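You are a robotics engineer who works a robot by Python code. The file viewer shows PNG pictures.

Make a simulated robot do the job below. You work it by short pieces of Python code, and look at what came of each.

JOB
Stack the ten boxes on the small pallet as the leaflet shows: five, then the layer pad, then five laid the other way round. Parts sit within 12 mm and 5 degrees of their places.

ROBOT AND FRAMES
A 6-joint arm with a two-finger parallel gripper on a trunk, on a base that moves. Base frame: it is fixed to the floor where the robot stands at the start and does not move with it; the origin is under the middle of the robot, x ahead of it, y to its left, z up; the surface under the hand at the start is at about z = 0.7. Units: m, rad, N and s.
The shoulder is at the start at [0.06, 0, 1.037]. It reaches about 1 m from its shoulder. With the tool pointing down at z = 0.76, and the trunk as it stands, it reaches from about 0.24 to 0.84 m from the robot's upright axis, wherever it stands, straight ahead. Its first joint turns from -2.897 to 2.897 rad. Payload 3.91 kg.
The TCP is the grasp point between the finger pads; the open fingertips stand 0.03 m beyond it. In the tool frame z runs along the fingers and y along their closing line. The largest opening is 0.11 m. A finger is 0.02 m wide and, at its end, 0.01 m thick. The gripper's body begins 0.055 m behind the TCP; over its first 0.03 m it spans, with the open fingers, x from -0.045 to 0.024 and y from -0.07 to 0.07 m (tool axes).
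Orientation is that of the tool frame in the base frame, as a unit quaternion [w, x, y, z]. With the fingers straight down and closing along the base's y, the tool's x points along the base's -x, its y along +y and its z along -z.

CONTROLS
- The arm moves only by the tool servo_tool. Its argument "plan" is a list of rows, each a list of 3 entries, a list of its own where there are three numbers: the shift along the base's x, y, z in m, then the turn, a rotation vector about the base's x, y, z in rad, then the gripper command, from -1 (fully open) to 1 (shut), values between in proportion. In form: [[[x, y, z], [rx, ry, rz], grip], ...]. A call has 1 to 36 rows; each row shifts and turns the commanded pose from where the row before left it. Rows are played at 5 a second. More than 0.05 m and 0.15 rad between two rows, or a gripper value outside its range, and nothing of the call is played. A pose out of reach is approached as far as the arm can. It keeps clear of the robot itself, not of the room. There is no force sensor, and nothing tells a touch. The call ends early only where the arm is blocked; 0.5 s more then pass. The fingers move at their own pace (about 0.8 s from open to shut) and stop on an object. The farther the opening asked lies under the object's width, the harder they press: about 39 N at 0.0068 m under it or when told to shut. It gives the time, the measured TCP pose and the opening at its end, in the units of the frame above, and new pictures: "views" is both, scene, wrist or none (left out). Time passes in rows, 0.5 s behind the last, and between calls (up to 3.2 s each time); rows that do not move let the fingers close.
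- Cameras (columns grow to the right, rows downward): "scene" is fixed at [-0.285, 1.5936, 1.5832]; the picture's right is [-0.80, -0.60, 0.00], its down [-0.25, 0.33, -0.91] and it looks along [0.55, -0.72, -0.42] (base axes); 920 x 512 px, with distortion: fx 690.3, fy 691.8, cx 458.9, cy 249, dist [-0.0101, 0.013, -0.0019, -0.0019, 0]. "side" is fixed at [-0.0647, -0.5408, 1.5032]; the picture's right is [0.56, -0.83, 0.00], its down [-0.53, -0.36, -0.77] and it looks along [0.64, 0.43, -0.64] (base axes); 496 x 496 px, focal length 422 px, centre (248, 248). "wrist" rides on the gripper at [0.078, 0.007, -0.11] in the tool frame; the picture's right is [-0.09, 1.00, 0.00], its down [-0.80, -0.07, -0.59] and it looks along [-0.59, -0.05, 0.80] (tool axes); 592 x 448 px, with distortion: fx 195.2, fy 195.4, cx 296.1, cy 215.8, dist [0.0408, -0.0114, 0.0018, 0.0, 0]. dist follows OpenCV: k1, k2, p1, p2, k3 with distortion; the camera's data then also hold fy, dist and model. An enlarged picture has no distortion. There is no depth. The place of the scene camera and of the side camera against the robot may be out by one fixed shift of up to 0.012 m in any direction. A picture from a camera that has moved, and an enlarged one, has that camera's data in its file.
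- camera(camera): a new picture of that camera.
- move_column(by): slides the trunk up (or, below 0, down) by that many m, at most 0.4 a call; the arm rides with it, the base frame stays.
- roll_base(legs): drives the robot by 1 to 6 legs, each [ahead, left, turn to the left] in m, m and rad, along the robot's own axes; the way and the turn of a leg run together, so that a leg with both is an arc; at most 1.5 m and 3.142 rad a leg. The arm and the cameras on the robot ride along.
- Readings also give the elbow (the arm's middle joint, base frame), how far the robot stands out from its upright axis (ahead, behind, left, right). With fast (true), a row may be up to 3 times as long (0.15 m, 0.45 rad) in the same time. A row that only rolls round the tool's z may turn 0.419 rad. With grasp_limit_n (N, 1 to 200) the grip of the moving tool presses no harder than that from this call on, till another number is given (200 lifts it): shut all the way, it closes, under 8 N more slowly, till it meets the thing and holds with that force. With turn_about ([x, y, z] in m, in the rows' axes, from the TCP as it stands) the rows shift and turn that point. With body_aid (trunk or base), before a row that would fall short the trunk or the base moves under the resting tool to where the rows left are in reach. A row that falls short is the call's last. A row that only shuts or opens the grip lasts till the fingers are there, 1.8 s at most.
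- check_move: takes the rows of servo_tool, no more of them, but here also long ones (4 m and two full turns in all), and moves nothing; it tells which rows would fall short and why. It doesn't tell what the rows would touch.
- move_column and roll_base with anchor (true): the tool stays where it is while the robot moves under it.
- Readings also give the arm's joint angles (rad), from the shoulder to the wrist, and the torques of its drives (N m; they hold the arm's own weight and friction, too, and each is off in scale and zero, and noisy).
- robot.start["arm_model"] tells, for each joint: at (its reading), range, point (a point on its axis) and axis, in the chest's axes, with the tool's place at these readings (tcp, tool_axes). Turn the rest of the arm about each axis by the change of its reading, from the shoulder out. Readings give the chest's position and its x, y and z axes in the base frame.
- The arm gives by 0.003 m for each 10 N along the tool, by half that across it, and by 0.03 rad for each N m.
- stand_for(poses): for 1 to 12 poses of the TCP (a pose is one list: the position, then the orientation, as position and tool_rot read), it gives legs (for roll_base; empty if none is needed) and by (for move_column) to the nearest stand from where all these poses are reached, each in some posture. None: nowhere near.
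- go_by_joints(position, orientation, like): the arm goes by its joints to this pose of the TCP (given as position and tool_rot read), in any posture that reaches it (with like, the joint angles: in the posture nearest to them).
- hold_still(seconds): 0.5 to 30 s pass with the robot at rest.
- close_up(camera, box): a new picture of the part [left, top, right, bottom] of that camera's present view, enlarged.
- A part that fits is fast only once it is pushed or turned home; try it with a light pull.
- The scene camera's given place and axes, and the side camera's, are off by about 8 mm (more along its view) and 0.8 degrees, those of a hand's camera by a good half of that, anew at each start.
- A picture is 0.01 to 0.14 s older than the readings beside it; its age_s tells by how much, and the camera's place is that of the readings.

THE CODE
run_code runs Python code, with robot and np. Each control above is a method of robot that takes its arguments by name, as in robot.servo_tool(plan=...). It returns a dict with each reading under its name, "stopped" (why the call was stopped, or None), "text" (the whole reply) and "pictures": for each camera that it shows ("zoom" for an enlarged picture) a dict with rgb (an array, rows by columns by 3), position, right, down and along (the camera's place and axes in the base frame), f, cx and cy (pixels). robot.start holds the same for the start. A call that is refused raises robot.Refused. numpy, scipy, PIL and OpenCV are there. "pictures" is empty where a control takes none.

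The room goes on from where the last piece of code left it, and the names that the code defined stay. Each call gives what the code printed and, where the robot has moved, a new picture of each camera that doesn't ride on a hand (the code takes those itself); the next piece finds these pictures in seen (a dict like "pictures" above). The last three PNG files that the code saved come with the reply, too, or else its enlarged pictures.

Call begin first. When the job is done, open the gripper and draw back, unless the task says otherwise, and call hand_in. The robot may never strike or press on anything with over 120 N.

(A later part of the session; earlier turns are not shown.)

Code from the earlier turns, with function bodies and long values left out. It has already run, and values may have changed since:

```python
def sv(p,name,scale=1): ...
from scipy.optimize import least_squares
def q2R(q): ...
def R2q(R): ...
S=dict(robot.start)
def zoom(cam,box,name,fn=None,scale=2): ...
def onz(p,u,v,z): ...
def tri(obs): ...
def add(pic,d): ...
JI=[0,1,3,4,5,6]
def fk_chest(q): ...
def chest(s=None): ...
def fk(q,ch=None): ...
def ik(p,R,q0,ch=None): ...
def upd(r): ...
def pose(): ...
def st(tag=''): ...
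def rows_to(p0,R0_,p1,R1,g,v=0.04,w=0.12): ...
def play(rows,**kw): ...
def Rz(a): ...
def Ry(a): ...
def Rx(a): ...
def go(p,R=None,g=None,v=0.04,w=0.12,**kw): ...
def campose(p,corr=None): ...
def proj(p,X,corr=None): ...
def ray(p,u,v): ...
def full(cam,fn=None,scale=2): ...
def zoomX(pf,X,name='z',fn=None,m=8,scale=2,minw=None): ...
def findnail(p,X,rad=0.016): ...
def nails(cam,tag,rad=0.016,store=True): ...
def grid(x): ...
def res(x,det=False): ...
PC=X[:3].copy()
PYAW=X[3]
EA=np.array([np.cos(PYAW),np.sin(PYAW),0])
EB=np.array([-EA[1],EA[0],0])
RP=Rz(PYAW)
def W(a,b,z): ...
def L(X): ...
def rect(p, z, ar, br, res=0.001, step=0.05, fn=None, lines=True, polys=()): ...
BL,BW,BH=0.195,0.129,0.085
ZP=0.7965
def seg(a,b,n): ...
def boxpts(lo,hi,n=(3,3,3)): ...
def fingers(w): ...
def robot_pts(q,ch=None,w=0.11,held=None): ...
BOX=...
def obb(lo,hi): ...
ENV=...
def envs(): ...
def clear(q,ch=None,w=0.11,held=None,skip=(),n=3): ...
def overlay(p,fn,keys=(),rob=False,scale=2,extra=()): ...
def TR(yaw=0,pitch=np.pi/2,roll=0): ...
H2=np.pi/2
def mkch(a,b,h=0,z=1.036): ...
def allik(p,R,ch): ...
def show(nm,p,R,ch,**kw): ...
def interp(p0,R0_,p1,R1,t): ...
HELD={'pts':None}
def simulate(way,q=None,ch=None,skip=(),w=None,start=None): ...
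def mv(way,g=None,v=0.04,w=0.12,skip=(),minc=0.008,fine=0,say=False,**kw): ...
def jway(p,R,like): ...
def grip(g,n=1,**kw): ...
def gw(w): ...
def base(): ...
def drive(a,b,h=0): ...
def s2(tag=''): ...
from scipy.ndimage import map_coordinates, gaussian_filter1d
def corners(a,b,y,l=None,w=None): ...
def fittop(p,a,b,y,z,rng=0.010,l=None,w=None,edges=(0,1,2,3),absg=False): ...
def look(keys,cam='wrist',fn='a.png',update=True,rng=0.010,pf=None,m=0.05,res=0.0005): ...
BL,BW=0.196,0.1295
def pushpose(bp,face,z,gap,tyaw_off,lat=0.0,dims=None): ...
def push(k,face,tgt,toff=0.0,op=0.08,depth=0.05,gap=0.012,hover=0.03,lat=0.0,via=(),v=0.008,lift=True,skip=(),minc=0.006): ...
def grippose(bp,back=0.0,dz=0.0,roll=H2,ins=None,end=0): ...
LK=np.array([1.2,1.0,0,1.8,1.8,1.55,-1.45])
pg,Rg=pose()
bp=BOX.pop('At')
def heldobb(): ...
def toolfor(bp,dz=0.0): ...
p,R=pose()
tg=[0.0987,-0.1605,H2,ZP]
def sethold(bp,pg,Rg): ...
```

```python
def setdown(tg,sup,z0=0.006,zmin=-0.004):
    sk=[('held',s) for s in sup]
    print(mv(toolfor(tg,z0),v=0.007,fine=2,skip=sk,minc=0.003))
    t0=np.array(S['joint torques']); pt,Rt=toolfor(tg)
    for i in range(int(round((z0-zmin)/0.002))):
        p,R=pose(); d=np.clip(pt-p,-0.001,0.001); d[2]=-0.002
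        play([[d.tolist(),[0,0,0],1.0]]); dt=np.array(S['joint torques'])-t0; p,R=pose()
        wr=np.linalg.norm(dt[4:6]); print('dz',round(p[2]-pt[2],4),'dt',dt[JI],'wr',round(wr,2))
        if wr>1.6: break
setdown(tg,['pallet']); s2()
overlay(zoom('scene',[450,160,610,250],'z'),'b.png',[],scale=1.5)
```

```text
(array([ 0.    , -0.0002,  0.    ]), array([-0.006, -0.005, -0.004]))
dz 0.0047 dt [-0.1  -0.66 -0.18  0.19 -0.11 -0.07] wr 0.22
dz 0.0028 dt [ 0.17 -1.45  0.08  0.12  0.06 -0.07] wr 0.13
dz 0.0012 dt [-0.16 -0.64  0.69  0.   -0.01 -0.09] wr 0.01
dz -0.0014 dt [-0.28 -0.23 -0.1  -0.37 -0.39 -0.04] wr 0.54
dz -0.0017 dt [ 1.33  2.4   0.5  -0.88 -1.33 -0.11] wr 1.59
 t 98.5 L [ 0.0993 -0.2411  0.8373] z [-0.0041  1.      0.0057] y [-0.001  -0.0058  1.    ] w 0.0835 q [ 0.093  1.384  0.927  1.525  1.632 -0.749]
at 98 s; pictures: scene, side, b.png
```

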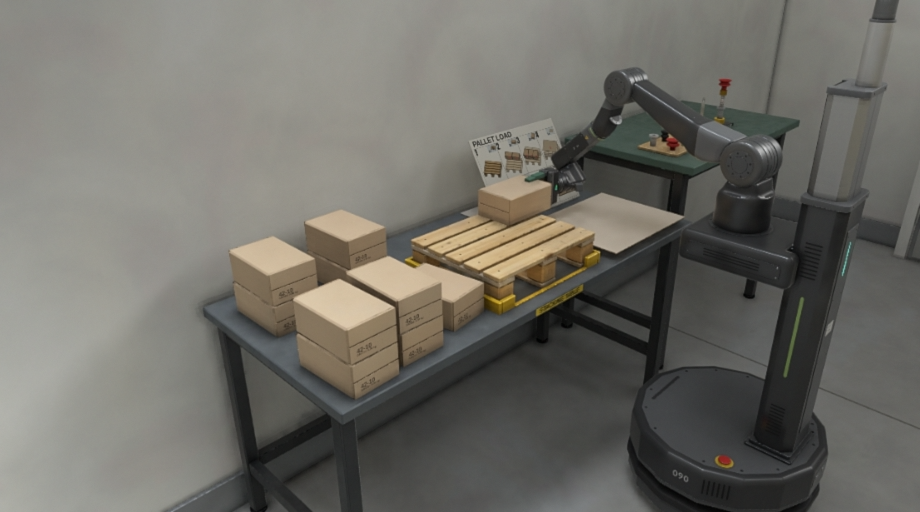

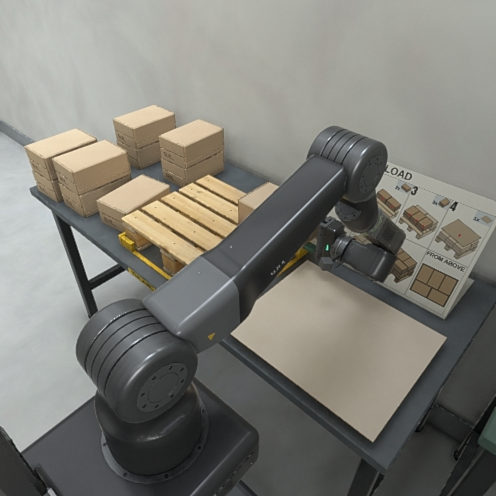

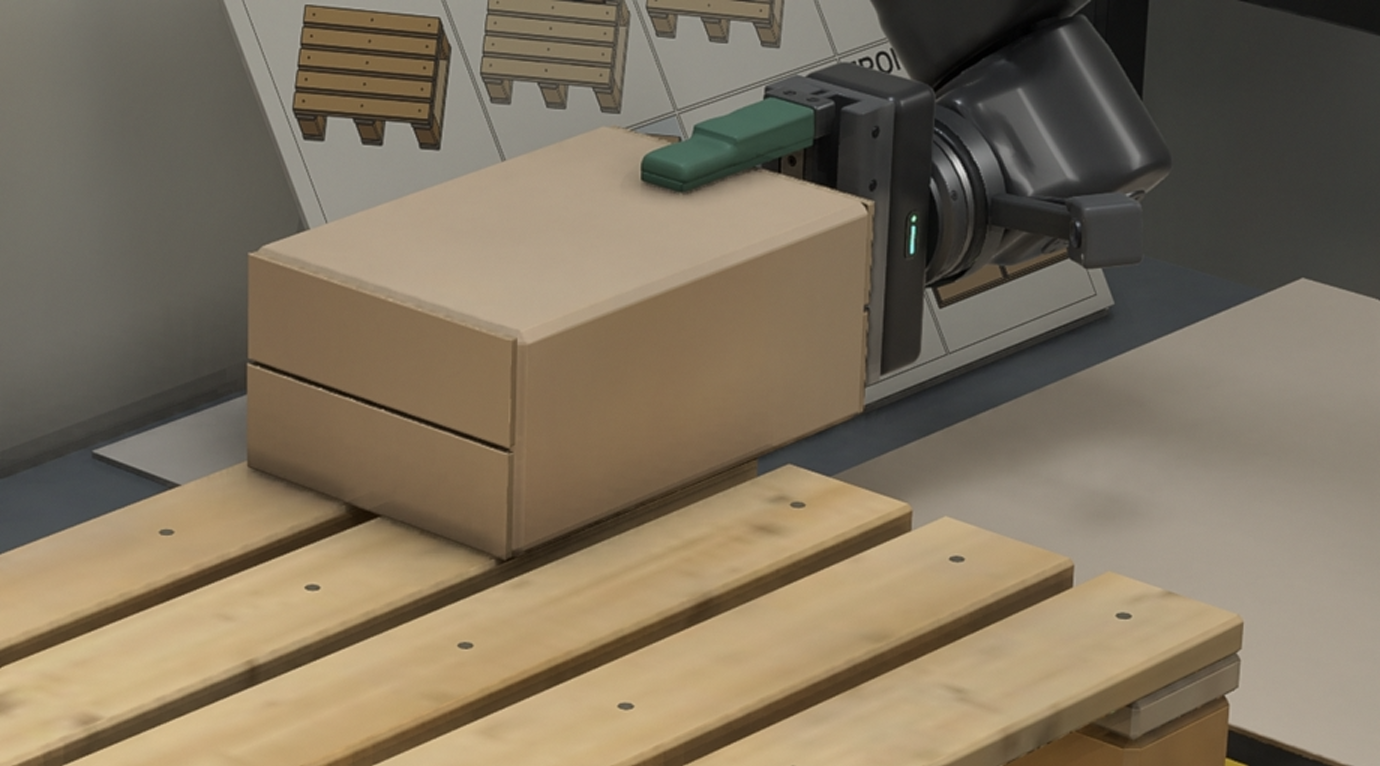

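```python
def release(k,tg,back=0.07):
    grip(-1); HELD['pts']=None; BOX[k]=list(tg)
    p,R=pose(); d=R[:,2].copy(); d[2]=0
    mv((p-d*back,R),v=0.02,minc=0.002)
release('L1',tg)
p,R=pose(); mv((p+[0,0,0.12],R))
LV=np.array([0,0.8,0,1.2,0,1.1,-1.5])
print(mv(jway(W(0.09,-0.2,1.05),TR(H2),LV),v=0.045,w=0.14,say=True,minc=0.02)); s2()
look(['L1'],'wrist','a.png'); look(['L1'],'scene','b.png',update=False);
```

```text
{'q': array([-0.4101,  0.8038,  0.    ,  0.9498, -0.0005,  1.3871, -1.1389]), 'err': np.float64(0.0), 'jump': np.float64(0.05), 'lim': np.float64(0.29), 'cl': [(('finger', 'L1'), -0.0064), (('body', 'L1'), 0.0604), (('finger', 'pallet'), 0.092)]}
{'q': array([-0.4101,  0.8038,  0.    ,  0.9498, -0.0005,  1.3871, -1.1389]), 'err': np.float64(0.0), 'jump': np.float64(0.05), 'lim': np.float64(0.29), 'cl': [(('finger', 'L1'), -0.0064), (('body', 'L1'), 0.0604), (('finger', 'pallet'), 0.092)]}
Traceback (most recent call last):
  File "code28", line 9, in <module>
    print(mv(jway(W(0.09,-0.2,1.05),TR(H2),LV),v=0.045,w=0.14,say=True,minc=0.02)); s2()
          ~~^^^^^^^^^^^^^^^^^^^^^^^^^^^^^^^^^^^^^^^^^^^^^^^^^^^^^^^^^^^^^^^^^^^^^
  File "code18", line 20, in mv
    if s['err']>0.003 or s['jump']>0.6 or s['cl'][0][1]<minc: print(s); raise RuntimeError('plan rejected')
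                                                                        ^^^^^^^^^^^^^^^^^^^^^^^^^^^^^^^^^^^
RuntimeError: plan rejected
at 102 s; pictures: scene, side
```

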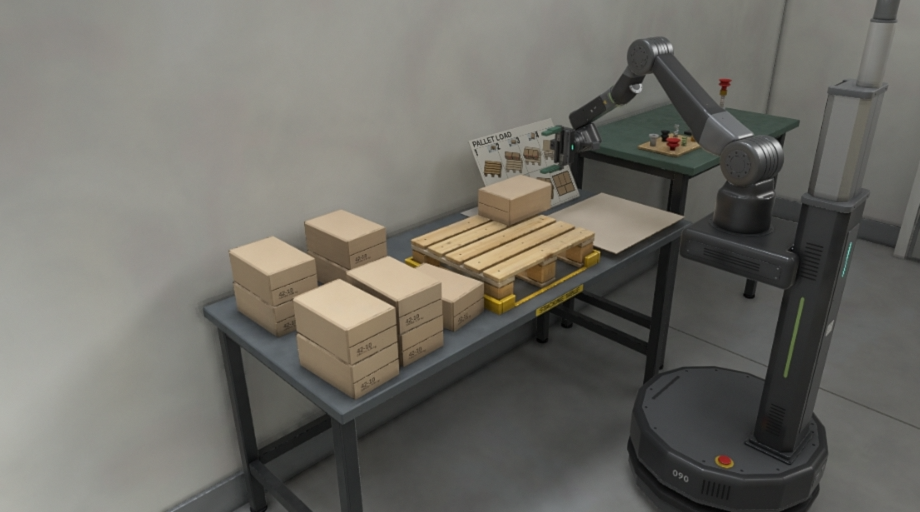

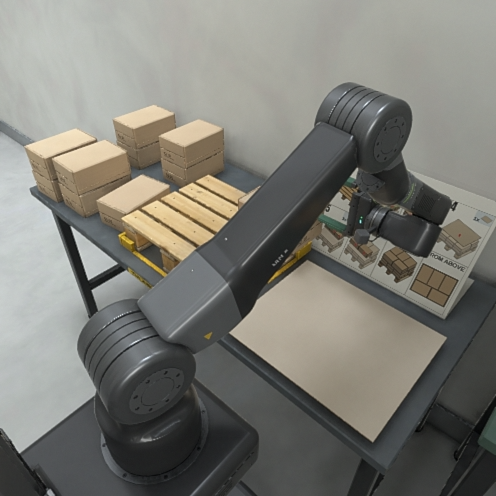

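```python
p,R=pose()
print(mv([(p+[0,0,0.07],R),(W(0.09,-0.2,1.05),TR(H2))],v=0.045,w=0.14,say=True,minc=0.02)); s2()
look(['L1'],'wrist','a.png'); look(['L1'],'scene','b.png',update=False);
```

```text
{'q': array([-0.4101,  0.8038,  0.    ,  0.9498, -0.0005,  1.3871, -1.1389]), 'err': np.float64(0.0), 'jump': np.float64(0.08), 'lim': np.float64(0.24), 'cl': [(('finger', 'L1'), 0.0401), (('body', 'L1'), 0.1131), (('body', 'leaf'), 0.1319)]}
(array([-0.0007,  0.004 ,  0.0014]), array([-0.002, -0.001,  0.006]))
 t 105.8 L [ 0.0893 -0.196   1.0514] z [ 0.0015 -0.0013 -1.    ] y [-1.     -0.0055 -0.0015] w 0.1096 q [-0.415  0.803  0.949 -0.002  1.389 -1.14 ]
wrist L1 [ 0.0998 -0.1646  1.5773] deg 90.4 d [ 0.0011 -0.0041  0.0065] [(5, -4.8), (4, -0.4), (13, -0.3), (11, -0.1)]
scene L1 [ 0.0996 -0.1602  1.5723] deg 90.1 d [-0.0002  0.0044 -0.005 ] [(13, 0.3), (0, 3.9), (13, 0.0), (10, 0.4)]
at 106 s; pictures: scene, side, a.png, b.png
```

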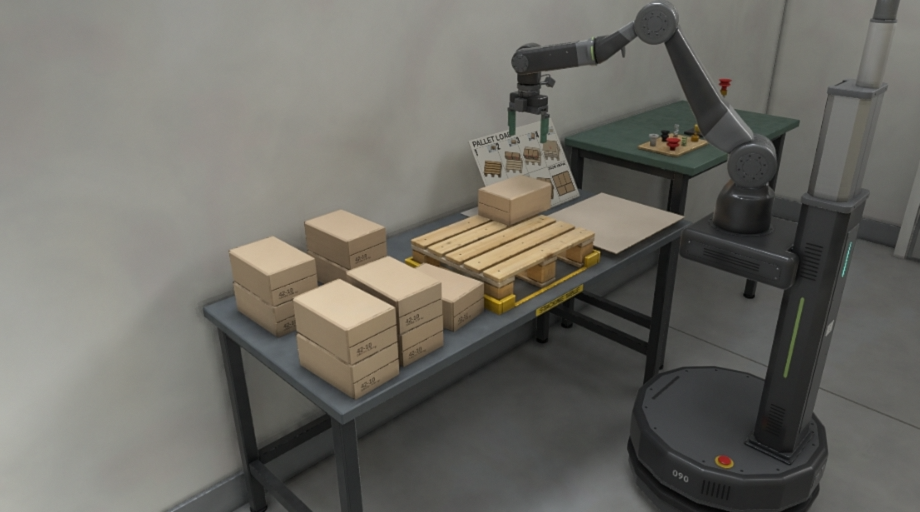

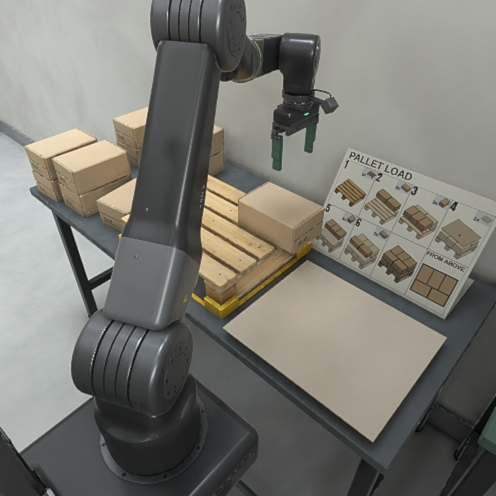

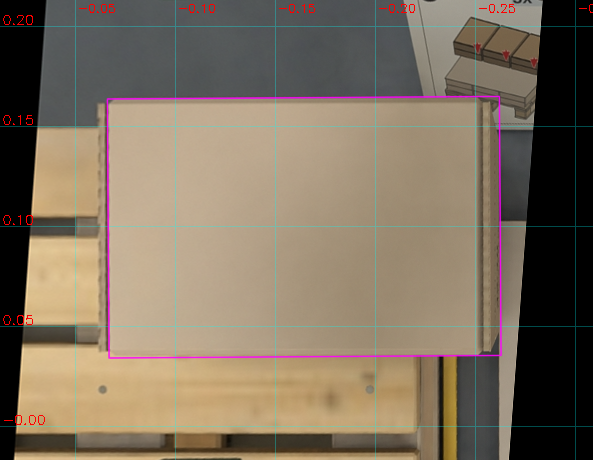

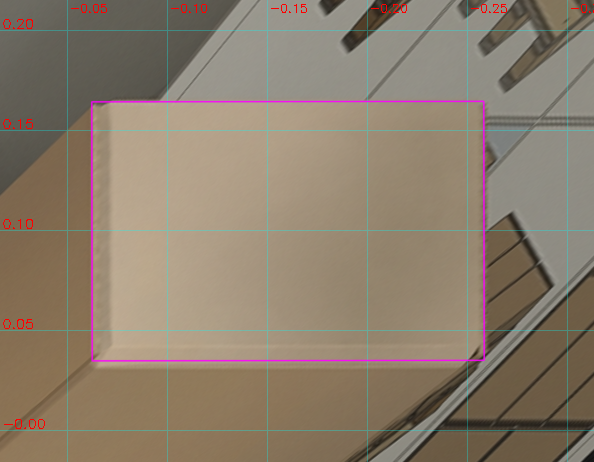

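```python
BOX['L1'][:3]=[0.0997,-0.160,H2+0.003]
push('L1',0,[0.0997,0.04,H2],lift=False,v=0.01); s2()
look(['L1'],'scene','b.png',update=False); full('wrist','a.png');
```

```text
down (array([ 0.0002,  0.0005, -0.0003]), array([-0.   , -0.003, -0.003])) 0.0798
pushed (array([ 0.0001,  0.0023, -0.002 ]), array([-0.002, -0.001, -0.   ]))
 t 115.2 L [ 0.0998 -0.0657  0.8595] z [ 0.0015 -0.0013 -1.    ] y [-1.      0.0001 -0.0015] w 0.0798 q [-0.581  1.152  0.833 -0.002  1.154 -0.967]
scene L1 [0.0993 0.0414 1.5741] deg 90.2 d [-0.0004  0.0014  0.0033] [(0, 0.0), (0, 3.7), (13, -0.0), (13, 0.3)]
at 115 s; pictures: scene, side, b.png, a.png
```

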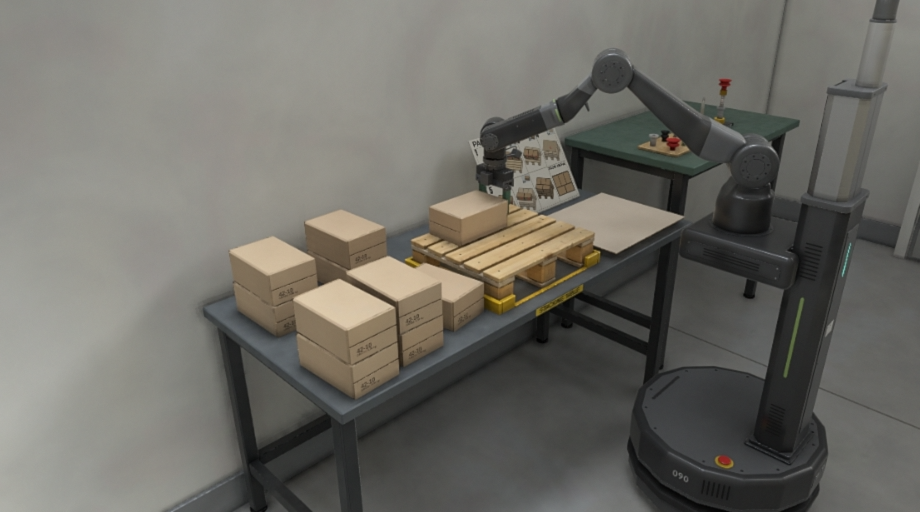

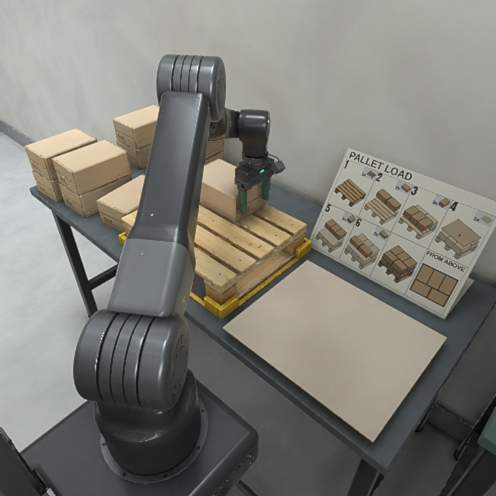

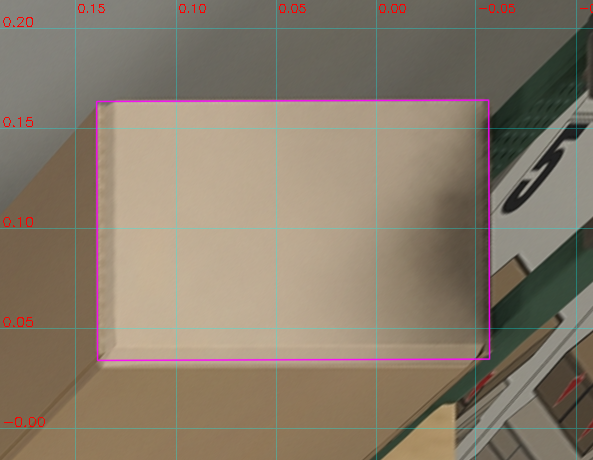

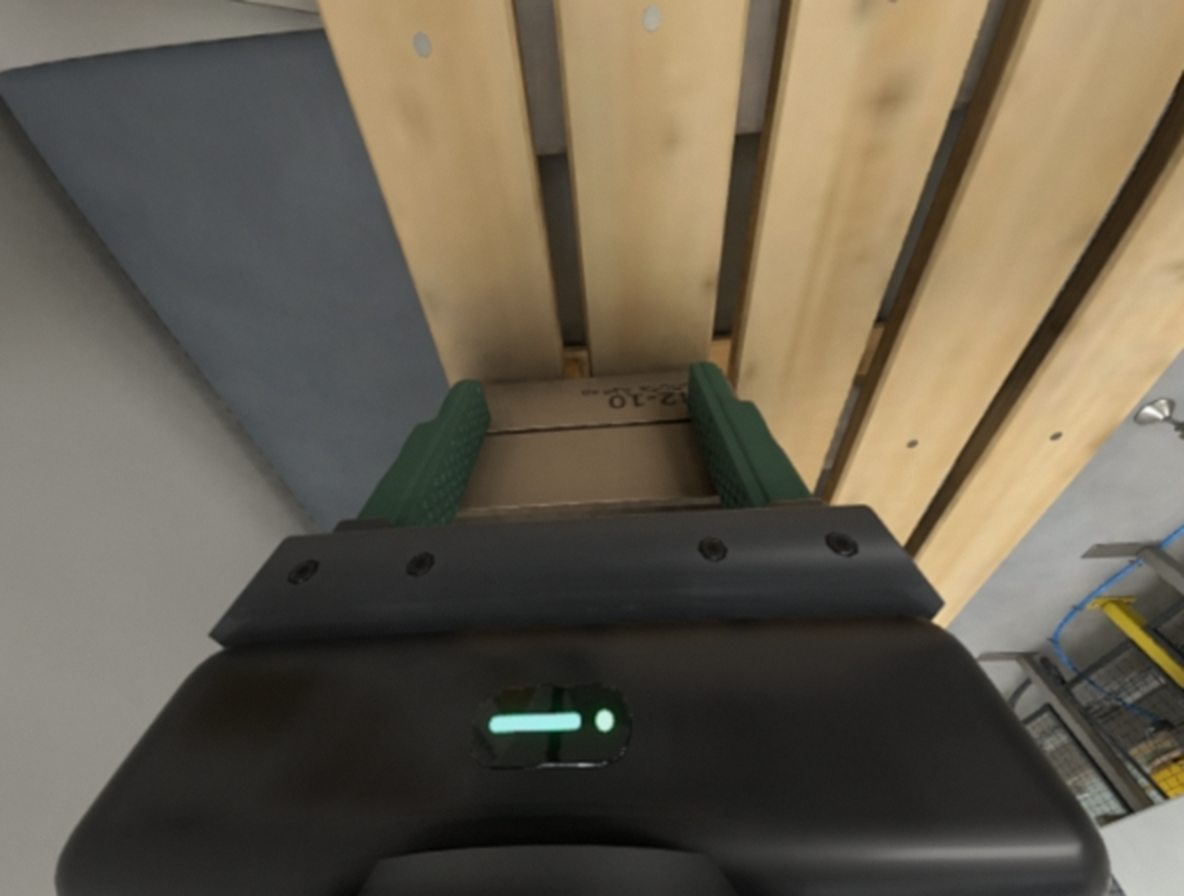

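```python
def pushmore(k,face,tgt,toff=0.0,depth=0.05,lat=0.0,v=0.008,lift=True,skip=(),minc=0.006,hover=0.03):
    top=BOX[k][3]+BH; z=top-depth+0.03; zh=top+0.03+hover; sk=list(skip)+[k]
    if tgt is not None:
        print('pushed',mv(pushpose(tgt,face,z,0,toff,lat),v=v,w=0.03,skip=sk,minc=minc)); BOX[k][:3]=[float(x) for x in tgt[:3]]
    if lift:
        mv(pushpose(BOX[k],face,z,0.010,toff,lat),v=0.01,skip=sk,minc=minc); mv(pushpose(BOX[k],face,zh,0.010,toff,lat),v=0.03,skip=sk,minc=minc)
pushmore('L1',0,[0.1,0.0995,H2])
mv((W(0.02,-0.05,1.06),TR(0.6)),g=-1)
look(['L1'],'scene','b.png',update=False); look(['L1'],'wrist','a.png',update=False);
nails('scene','chk',0.012,False);
```

```text
pushed (array([ 0.0014, -0.    ,  0.0001]), array([-0.002, -0.001,  0.001]))
scene L1 [0.1001 0.0994 1.574 ] deg 90.2 d [ 0.0001 -0.0001  0.0032] [(13, 0.4), (1, 3.6), (13, 0.4), (13, 0.3)]
wrist L1 [0.0992 0.101  1.5733] deg 90.1 d [-0.0008  0.0015  0.0025] [(13, -0.1), (6, -0.9), (0, -5.5), (12, -0.3)]
chk 11 [('n00', [-0.0, -0.0]), ('n10', [-0.0, -0.0]), ('n20', [0.002, -0.0]), ('n30', [0.0, 0.0]), ('n40', [0.0, 0.0]), ('n01', [0.0, 0.0]), ('n11', [-0.0, 0.0]), ('n21', [0.0, 0.0]), ('n02', [-0.0, 0.0]), ('n12', [-0.0, 0.0]), ('n22', [-0.0, 0.0])]
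at 122 s; pictures: scene, side, b.png, a.png
```

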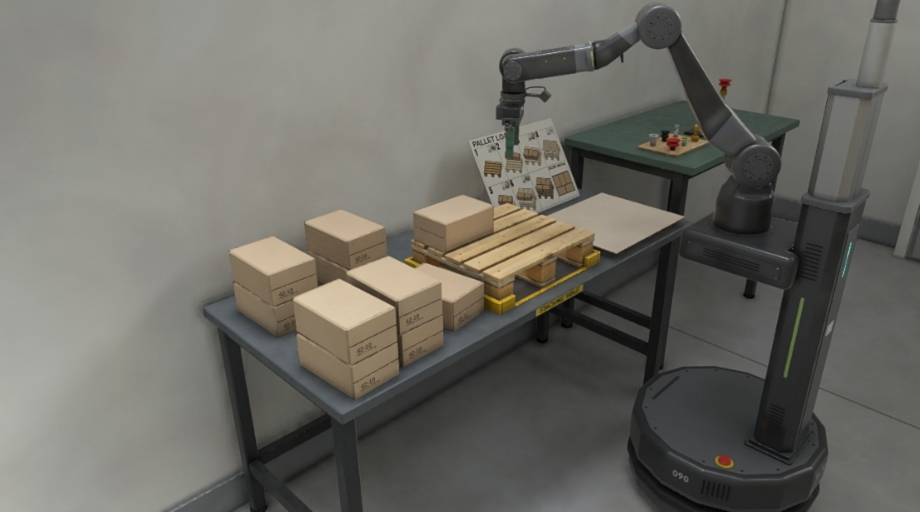

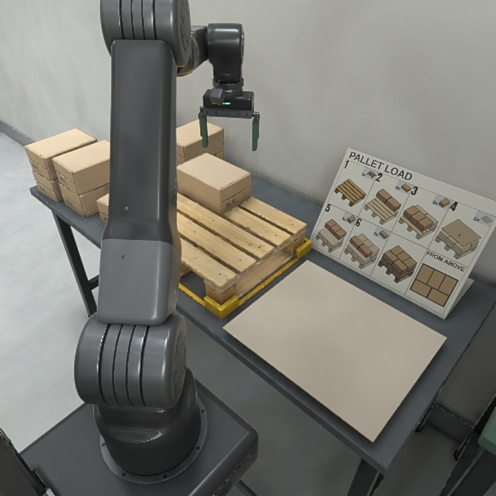

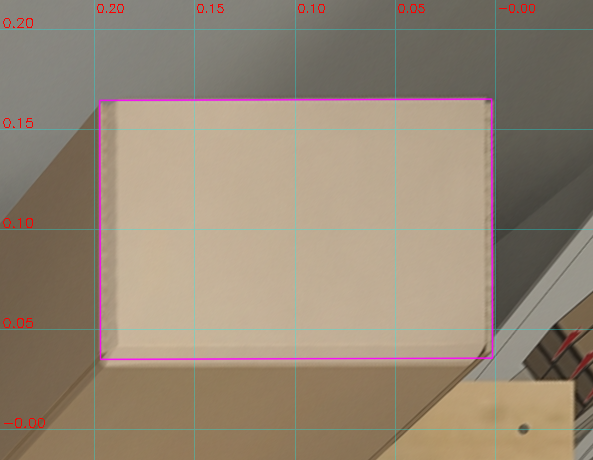

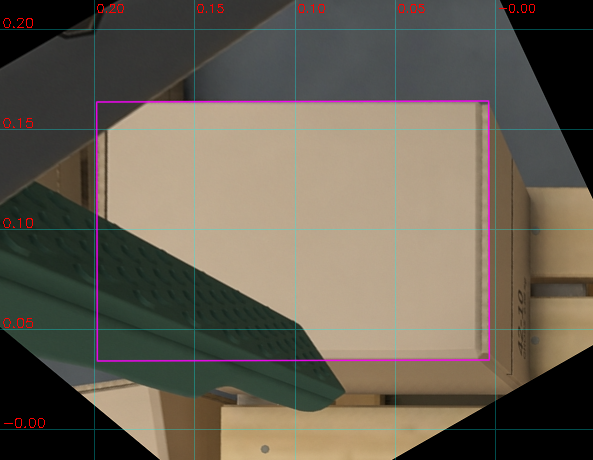

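```python
def travel(z=1.10,da=0.5,db=-0.1):
    a,b,h=base(); p,R=pose(); way=[(np.array([p[0],p[1],z-0.02]),R)] if p[2]<z-0.06 else []
    mv(way+[(W(a+da,b+db,z),TR())],v=0.045,w=0.14,minc=0.015,g=-1)
travel(); drive(-0.68,0.72,0)
mv((W(-0.08,0.47,1.08),TR())); look(['Bt'],'wrist','a.png')
b0=list(BOX['Bt']); push('Bt',2,[b0[0]-0.063,b0[1],b0[2]])
mv((W(-0.13,0.47,1.08),TR()),g=-1); look(['Bt'],'wrist','b.png'); look(['Bt'],'side',None,update=False);
```

```text
base [-0.6605  0.7339 -0.0138] odo [0.159, 0.9079, -0.174]
wrist Bt [-0.0927  0.4736 -0.0186] deg -1.1 d [-0.0066  0.0004  0.0028] [(0, -5.3), (13, -0.2), (13, -0.2), (13, -0.2)]
down (array([0.0001, 0.0015, 0.0015]), array([ 0.006, -0.005,  0.007])) 0.0804
pushed (array([-0.0001, -0.0006,  0.0008]), array([-0.006, -0.003, -0.003]))
wrist Bt [-0.1514  0.4732 -0.0203] deg -1.2 d [ 0.0042 -0.0004 -0.0016] [(13, 0.0), (11, -0.6), (0, 0.0), (13, -0.5)]
side Bt [-0.1568  0.475  -0.0196] deg -1.1 d [-0.0053  0.0018  0.0007] [(13, -0.2), (13, 0.2), (0, -5.0), (0, 4.8)]
at 143 s; pictures: scene, side, a.png, b.png
```

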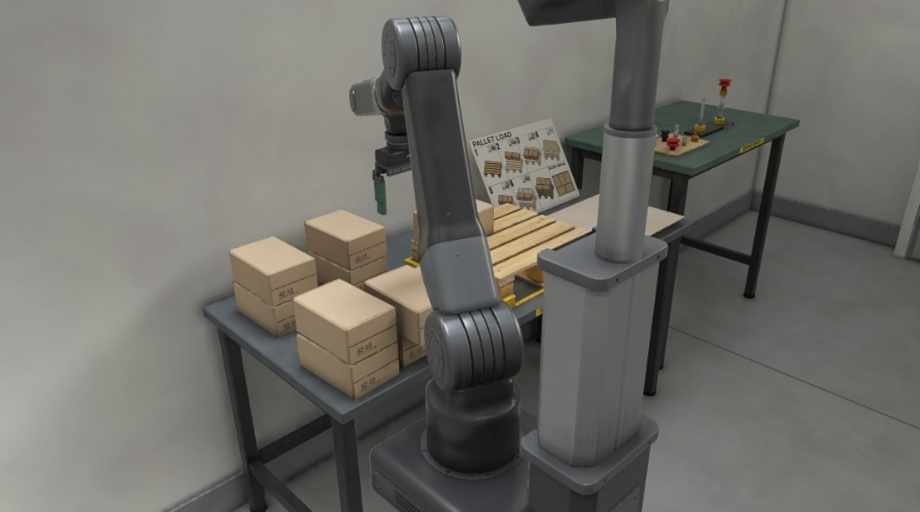

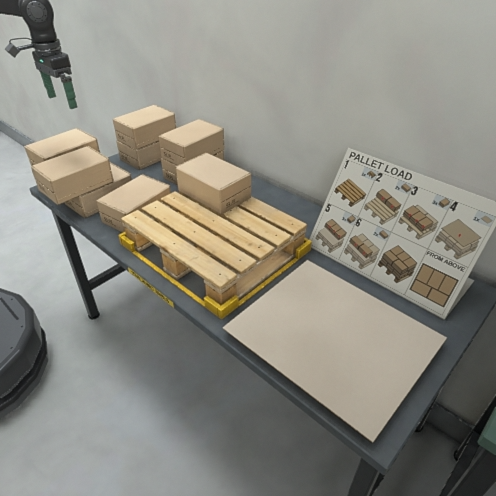

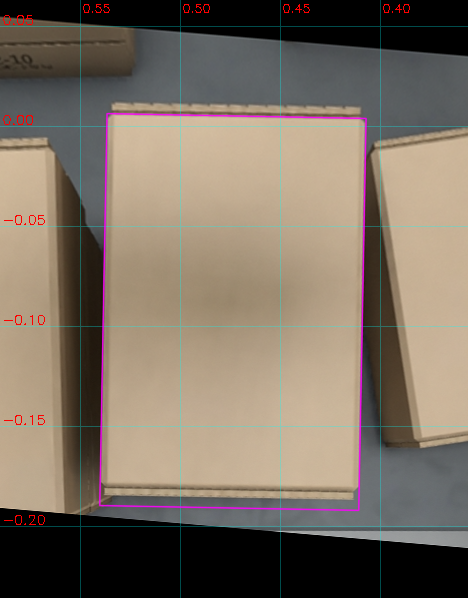

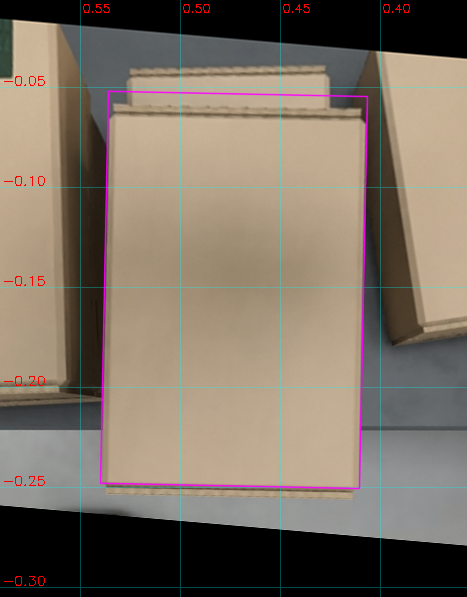

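```python
def fittop(p,a,b,y,z,rng=0.010,l=None,w=None,edges=(0,1,2,3),absg=False,groove=None):
    l=l or BL; w=w or BW; groove=(p['cam']=='wrist' and not absg) if groove is None else groove
    g=p['rgb'].astype(float)@np.array([0.6,0.4,0.0]); R=Rz(y)[:2,:2]; pts=[]
    s=np.arange(-rng,rng+1e-9,0.0005)
    for ei,(n,hl,ht) in enumerate((((-1,0),l/2,w/2),((0,1),w/2,l/2),((1,0),l/2,w/2),((0,-1),w/2,l/2))):
        if ei not in edges: continue
        n=np.array(n,float); t=np.array([-n[1],n[0]]); gr=groove and ei%2==0
        if gr: hl=0.0942
        for u in np.linspace(-ht+0.012,ht-0.012,13):
            pr=0
            for du in(-0.003,-0.0015,0,0.0015,0.003):
                q=np.array([a,b])+((hl+s)[:,None]*n+(u+du)*t)@R.T
                uv=proj(p,np.array([PC[0],PC[1],z])+q[:,:1]*EA+q[:,1:]*EB)-0.5
                pr=pr+map_coordinates(g,[uv[:,1],uv[:,0]],order=1,cval=np.nan)/5
            if np.isnan(pr).any(): continue
            if gr:
                sm=gaussian_filter1d(pr,1.0,mode='nearest'); pad=np.pad(sm,5,mode='edge'); d=np.minimum(pad[:-10],pad[10:])-sm
                d[np.maximum(pad[:-10],pad[10:])<120]=0; thr=4
            else:
                d=-gaussian_filter1d(pr,1.6,order=1,mode='nearest'); thr=1.5
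                if absg: d=np.abs(d)
            i=d.argmax()
            if d[i]<thr or i in(0,len(s)-1) or (pr[:max(1,i-4)].mean()<110 and not absg): continue
            off=s[i]+0.0005*0.5*(d[i-1]-d[i+1])/(d[i-1]-2*d[i]+d[i+1]-1e-9)
            pts.append((ei,n,hl,np.array([a,b])+R@((hl+off)*n+u*t)))
    def f(x): return np.array([((q-x[:2])@Rz(x[2])[:2,:2]@n-hl)*1000 for ei,n,hl,q in pts])
    r=least_squares(lambda x:np.r_[f(x),(x-[a,b,y])*[5,5,0.5]],[a,b,y],loss='cauchy',f_scale=1.0,x_scale=[1,1,10]); e=f(r.x)
    info=[(int(sum(1 for k,t_ in enumerate(pts) if t_[0]==ei and abs(e[k])<2.5)),round(float(np.median([e[k] for k,t_ in enumerate(pts) if t_[0]==ei] or [0])),1)) for ei in range(4)]
    return r.x,info
look(['Bt'],'wrist','a.png')
def pregrip(k,up=0.19):
    print(mv(jway(*grippose(BOX[k],0.075,up),LK),v=0.045,w=0.14,minc=0.025))
    print(mv(grippose(BOX[k],0.075,0),fine=2,minc=0.015)); s2()
    p=zoom('wrist',[110,40,400,260],'z'); overlay(p,'b.png',[k,'table']+([k[0]+'b'] if k[1]=='t' else []),scale=1.5)
pregrip('Bt')
```

```text
wrist Bt [-0.1575  0.4733 -0.0216] deg -1.2 d [-0.006   0.0001 -0.0014] [(13, -0.9), (11, -0.5), (13, -0.8), (13, -0.5)]
(array([-0.0002,  0.0046, -0.0001]), array([-0.002,  0.004,  0.002]))
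(array([ 0.0004, -0.001 , -0.0008]), array([-0.006, -0.001, -0.   ]))
 t 150.9 L [-0.3121  0.4757  0.8277] z [ 0.9998 -0.0218  0.0025] y [-0.0024  0.0058  1.    ] w 0.1101 q [ 1.306  1.356  1.876  1.841  1.597 -1.665]
at 151 s; pictures: scene, side, a.png, b.png
```

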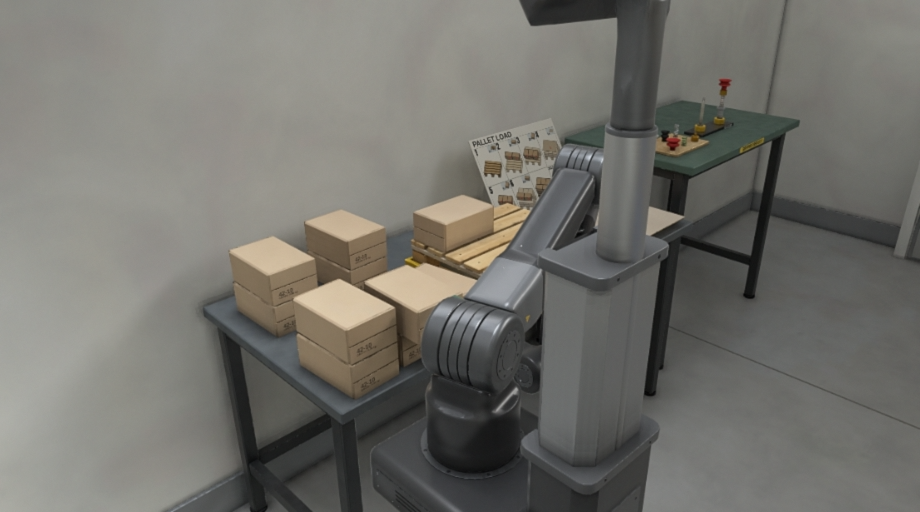

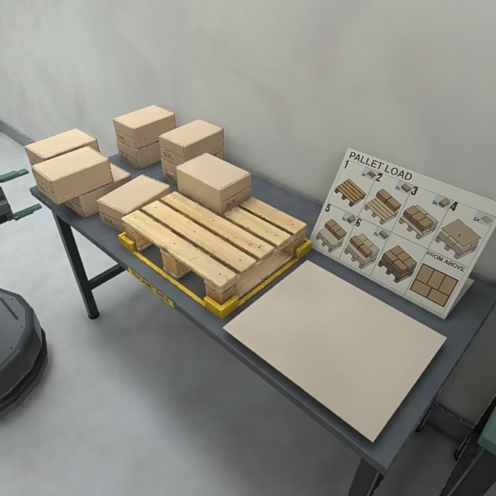

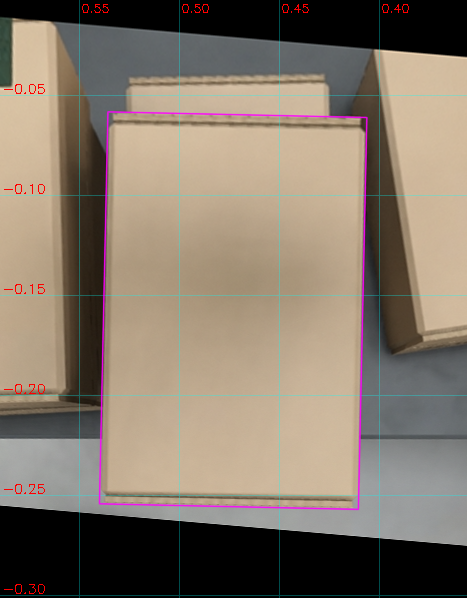

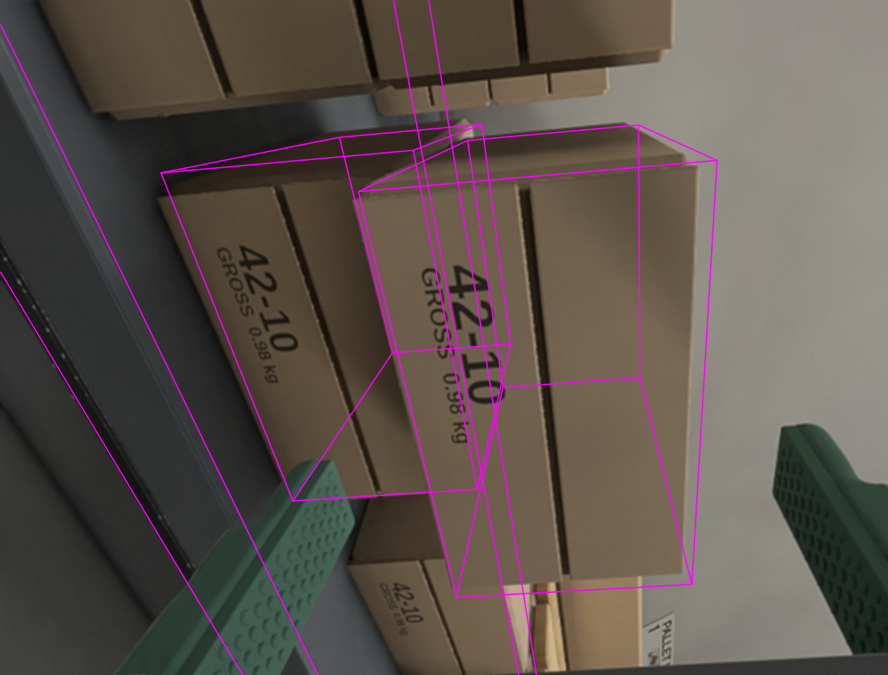

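```python
ZT=0.700; BH=0.0842; ZP=0.7955
for k in BOX: BOX[k][3]= ZP if k[0]=='L' else ZT+(BH if k[1]=='t' else 0)
ENV['table']=obb([-0.227,-0.69,0.665],[0.41,0.735,ZT]); ENV['pallet']=obb([-0.17,-0.2025,ZT],[0.17,0.2025,ZP])
def take(k,sup,zup=1.01):
    print(mv(grippose(BOX[k],0,0),v=0.015,fine=1,minc=0.004))
    w=grip(1); pg,Rg=pose(); print('w',w); assert 0.08<w<0.088
    bp=BOX.pop(k); sethold(bp,pg,Rg); sk=[('held',s) for s in sup]
    mv((pg+[0,0,0.025],Rg),v=0.008,skip=sk,minc=0.003); print('w',S['width'],S['joint torques'])
    mv((np.array([pg[0],pg[1],zup]),Rg),v=0.025,skip=sk,minc=0.003); s2()
take('Bt',['Bb'])
drive(-0.58,-0.15,0)
print(mv(toolfor([0.03,0.05,H2,0.96]),v=0.03,w=0.08,minc=0.02))
drive(-0.56,-0.40,0)
tg=[0.0992,-0.1615,H2,ZP]
print(mv([toolfor(tg,0.11),toolfor(tg,0.02)],v=0.02,w=0.08,fine=2,say=True)); s2()
overlay(zoom('scene',[400,140,670,290],'z'),'b.png',['L1'],extra=[heldobb()],scale=1.3); full('wrist','a.png',1.3);
```

```text
(array([-0.0007, -0.0008,  0.0007]), array([-0.001, -0.008,  0.004]))
w 0.0834
w 0.0835 [-1.31, -24.47, -0.93, 0.51, 0.01, 3.95, -0.19]
 t 157.9 L [-0.2391  0.4731  1.011 ] z [ 0.9997 -0.0208  0.0121] y [-0.0123 -0.0099  0.9999] w 0.0835 q [ 1.103  0.759  1.991  2.018  1.407 -1.211]
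base [-0.5869 -0.1124 -0.0284] odo [0.0987, 0.0649, -0.187]
(array([-0.0007,  0.0007, -0.0017]), array([ 0.002, -0.007, -0.008]))
base [-0.5597 -0.4091 -0.0252] odo [0.0767, -0.2384, -0.184]
{'q': array([ 0.0327,  1.3442,  0.    ,  0.9456,  1.5302,  1.6172, -0.7216]), 'err': np.float64(0.0), 'jump': np.float64(0.05), 'lim': np.float64(0.29), 'cl': [(('finger', 'pallet'), 0.0146), (('held', 'pallet'), 0.02), (('body', 'pad'), 0.0596)]}
(array([ 0.0005, -0.    , -0.001 ]), array([-0.003, -0.003, -0.004]))
 t 173.3 L [ 0.1005 -0.2429  0.8566] z [ 0.0001  1.     -0.0026] y [-0.003   0.0026  1.    ] w 0.0835 q [ 0.035  1.339  0.955  1.529  1.611 -0.731]
at 173 s; pictures: scene, side, b.png, a.png
```

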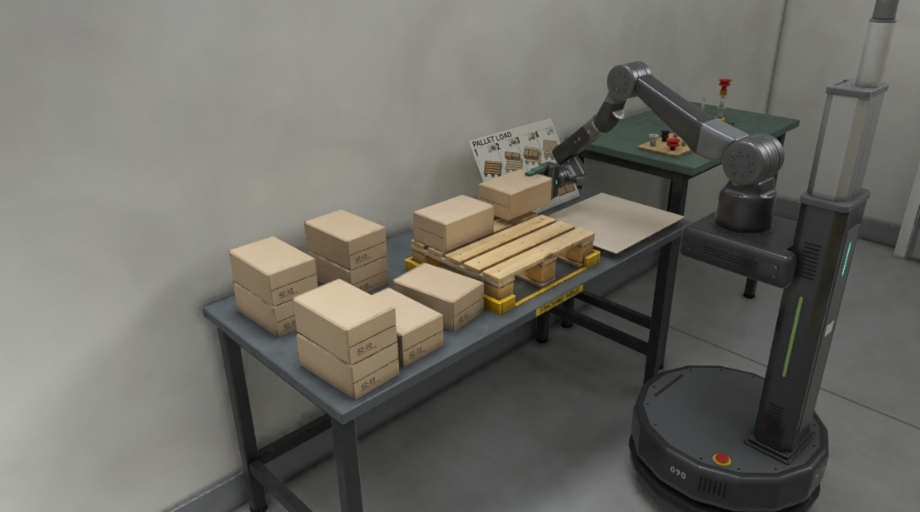

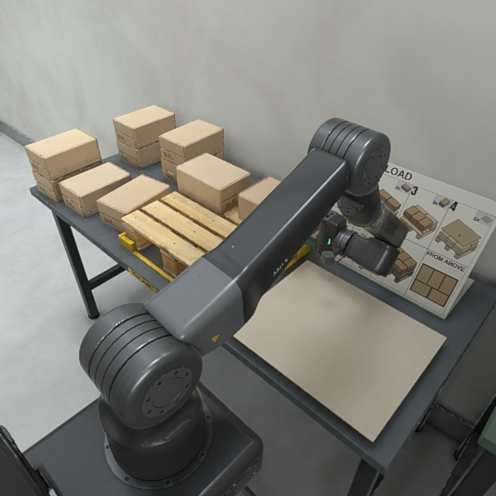

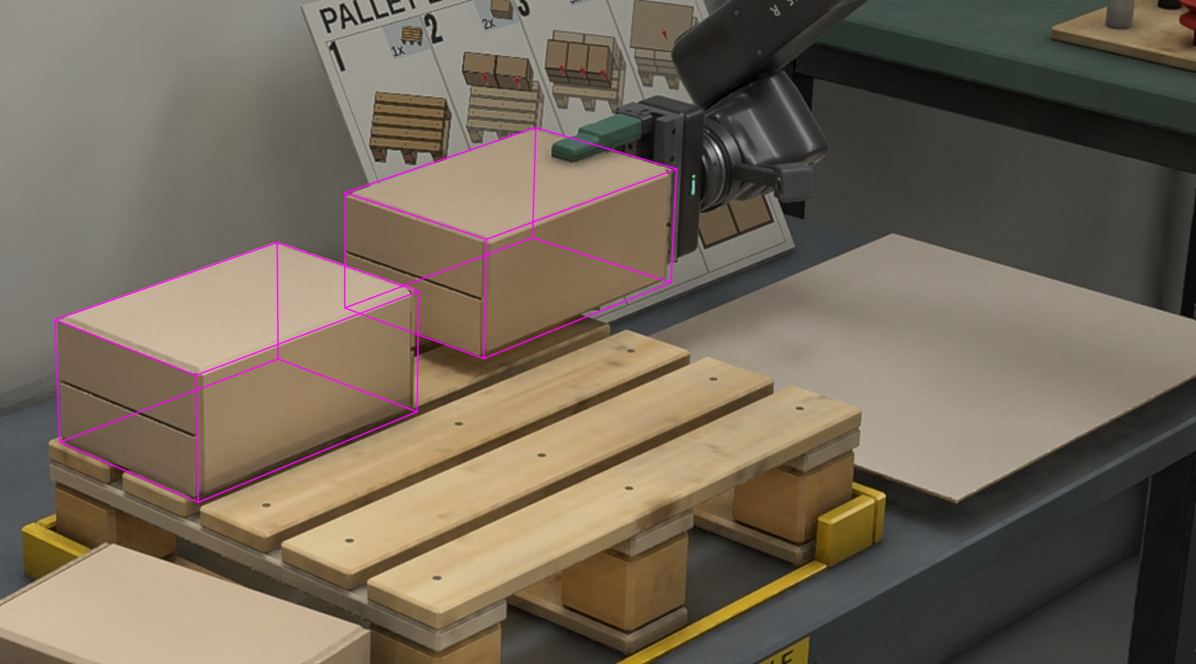

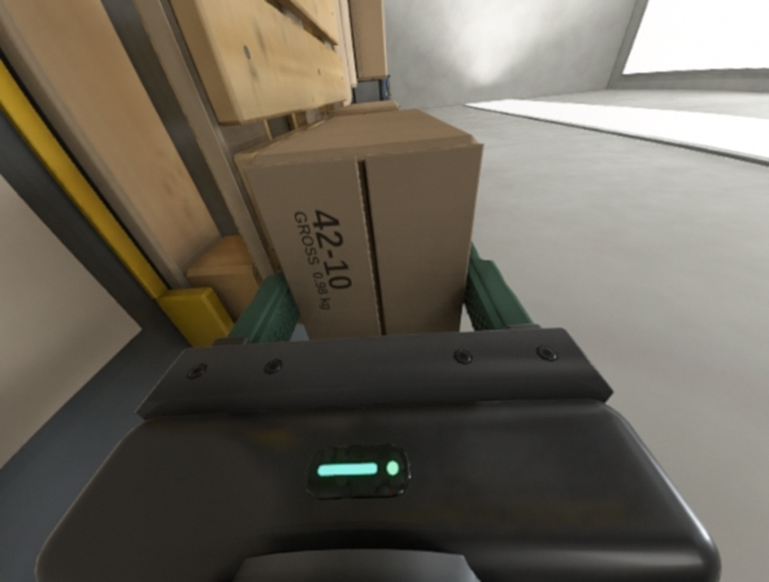

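```python
def setdown(tg,sup,z0=0.005,zmin=-0.005,thr=1.1):
    sk=[('held',s) for s in sup]
    print(mv(toolfor(tg,z0),v=0.007,fine=2,skip=sk,minc=0.003))
    t0=np.array(S['joint torques']); pt,Rt=toolfor(tg); log=[]
    for i in range(int(round((z0-zmin)/0.002))):
        p,R=pose(); d=np.clip(pt-p,-0.001,0.001); d[2]=-0.002
        play([[d.tolist(),[0,0,0],1.0]]); dt=np.array(S['joint torques'])-t0; p,R=pose()
        wr=np.linalg.norm(dt[4:6]); log.append((round(float(p[2]-pt[2]),4),round(float(wr),2)))
        if wr>thr: break
    print('setdown',log); assert wr>0.6
setdown(tg,['pallet']); release('L2',tg)
p,R=pose(); mv([(p+[0,0,0.19],R),(W(0.09,-0.17,1.06),TR(H2))],v=0.045,w=0.14,minc=0.01)
look(['L2'],'wrist','a.png')
push('L2',0,[0.0995,-0.0992,H2])
mv((W(0.09,-0.10,1.10),TR(H2)),g=-1); look(['L1','L2'],'wrist','a.png'); look(['L1','L2'],'scene','b.png',update=False);
```

```text
(array([-0.0004,  0.0003, -0.0004]), array([ 0.001, -0.003,  0.005]))
setdown [(0.0026, 0.11), (0.001, 0.24), (-0.0004, 0.75), (-0.0009, 2.03)]
wrist L2 [ 0.1    -0.1587  1.5732] deg 90.1 d [0.0008 0.0028 0.0024] [(13, -0.1), (4, -0.2), (13, -0.1), (12, -0.1)]
down (array([ 0.0001, -0.0002,  0.0005]), array([ 0.006, -0.   ,  0.003])) 0.0801
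pushed (array([ 0.0008, -0.0003,  0.0029]), array([-0.003,  0.   ,  0.003]))
wrist L1 [0.0999 0.0955 1.5748] deg 90.2 d [-0.0001 -0.004   0.004 ] [(13, -0.0), (7, -0.7), (0, 0.0), (13, -0.3)]
wrist L2 [ 0.0987 -0.0992  1.578 ] deg 90.4 d [-0.0008 -0.      0.0072] [(13, -0.1), (4, -0.4), (13, -0.1), (13, -0.2)]
scene L1 [0.1    0.096  1.5766] deg 90.3 d [0.     0.0005 0.0018] [(13, 0.8), (13, 0.4), (13, 0.8), (0, 3.9)]
scene L2 [ 0.0982 -0.1047  1.5766] deg 90.3 d [-0.0005 -0.0055 -0.0014] [(12, -0.5), (13, 0.2), (13, -0.2), (0, 4.7)]
at 195 s; pictures: scene, side, a.png, b.png
```

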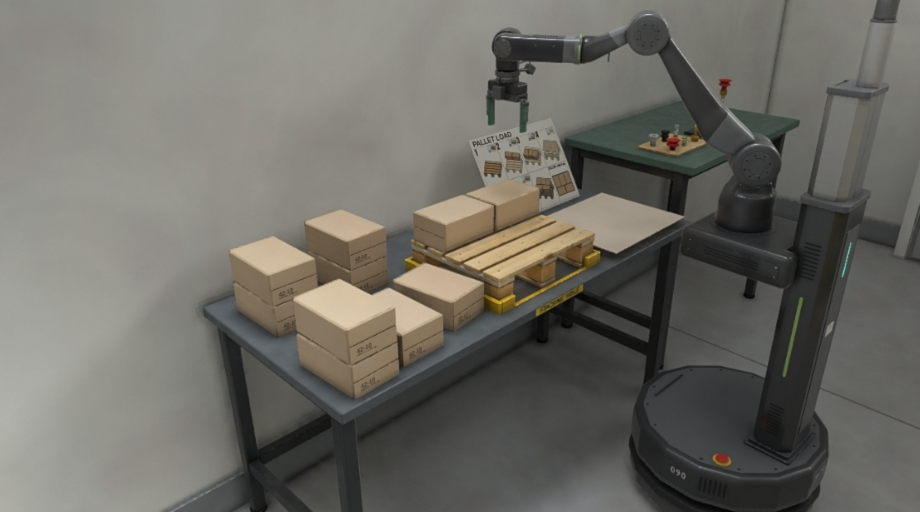

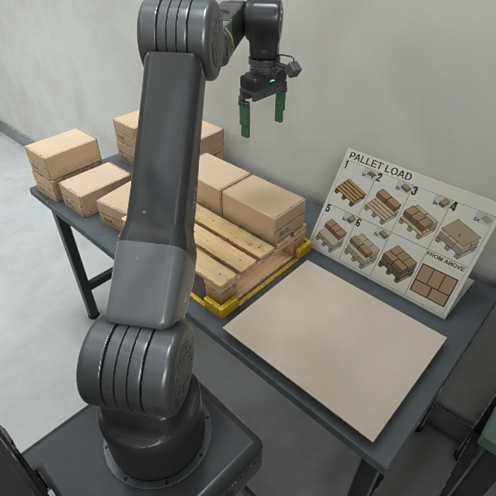

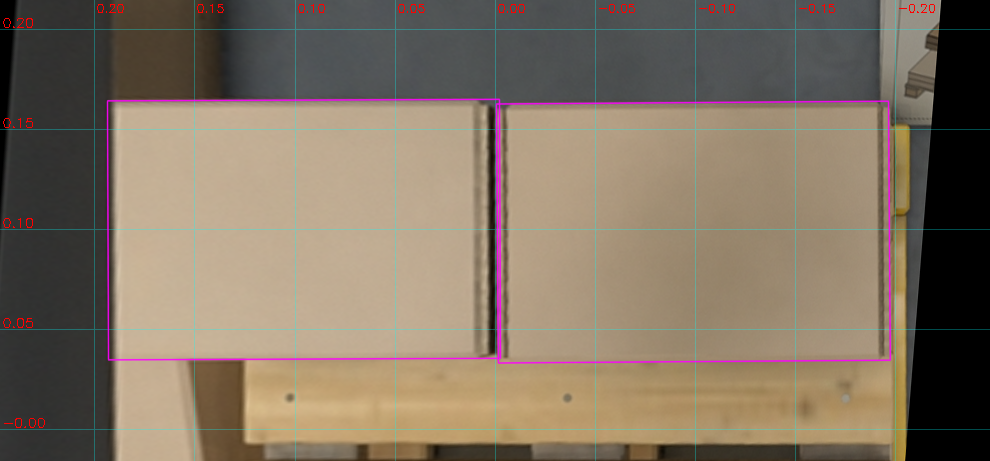

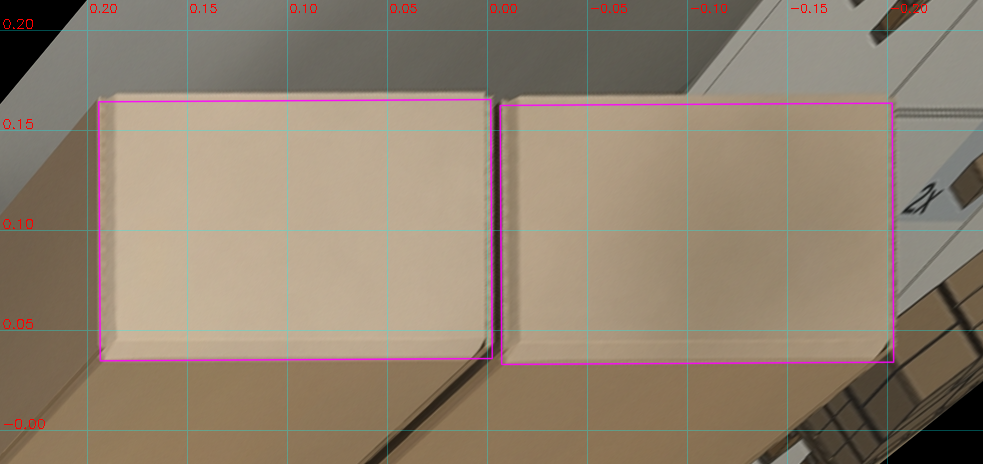

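```python
BOX['L1'][:3]=[0.0995,0.1005,H2]
travel(); drive(-0.69,0.88,0)
mv((W(-0.10,0.63,1.08),TR())); look(['Ct'],'wrist',None)
b0=list(BOX['Ct']); assert abs(b0[0]+0.106)<0.004
push('Ct',2,[b0[0]-0.064,b0[1]-0.001,b0[2]])
mv((W(-0.15,0.63,1.08),TR()),g=-1); look(['Ct'],'wrist','a.png')
pregrip('Ct')
```

```text
base [-0.6854  0.8711 -0.0315] odo [0.1578, 1.0474, -0.19]
wrist Ct [-0.1045  0.625   0.0263] deg 1.5 d [ 0.0015 -0.0036 -0.0034] [(13, 0.7), (13, 0.4), (13, 0.7), (13, 0.4)]
down (array([-0.0006,  0.0004,  0.0021]), array([-0.006,  0.006,  0.   ])) 0.08
pushed (array([ 0.0026, -0.0001,  0.0005]), array([-0.002,  0.   ,  0.002]))
wrist Ct [-0.1684  0.6207  0.0326] deg 1.9 d [ 0.0002 -0.0033  0.0063] [(13, 0.3), (11, 0.0), (13, 0.4), (13, -0.0)]
(array([-0.0003,  0.0017,  0.0013]), array([0.004, 0.004, 0.002]))
(array([-0.0012, -0.0016,  0.0006]), array([ 0.004,  0.004, -0.002]))
 t 225.2 L [-0.3244  0.614   0.8269] z [ 0.9995  0.0304 -0.0042] y [ 0.0044 -0.0036  1.    ] w 0.1099 q [ 1.243  1.344  1.85   1.834  1.58  -1.62 ]
at 225 s; pictures: scene, side, a.png, b.png
```

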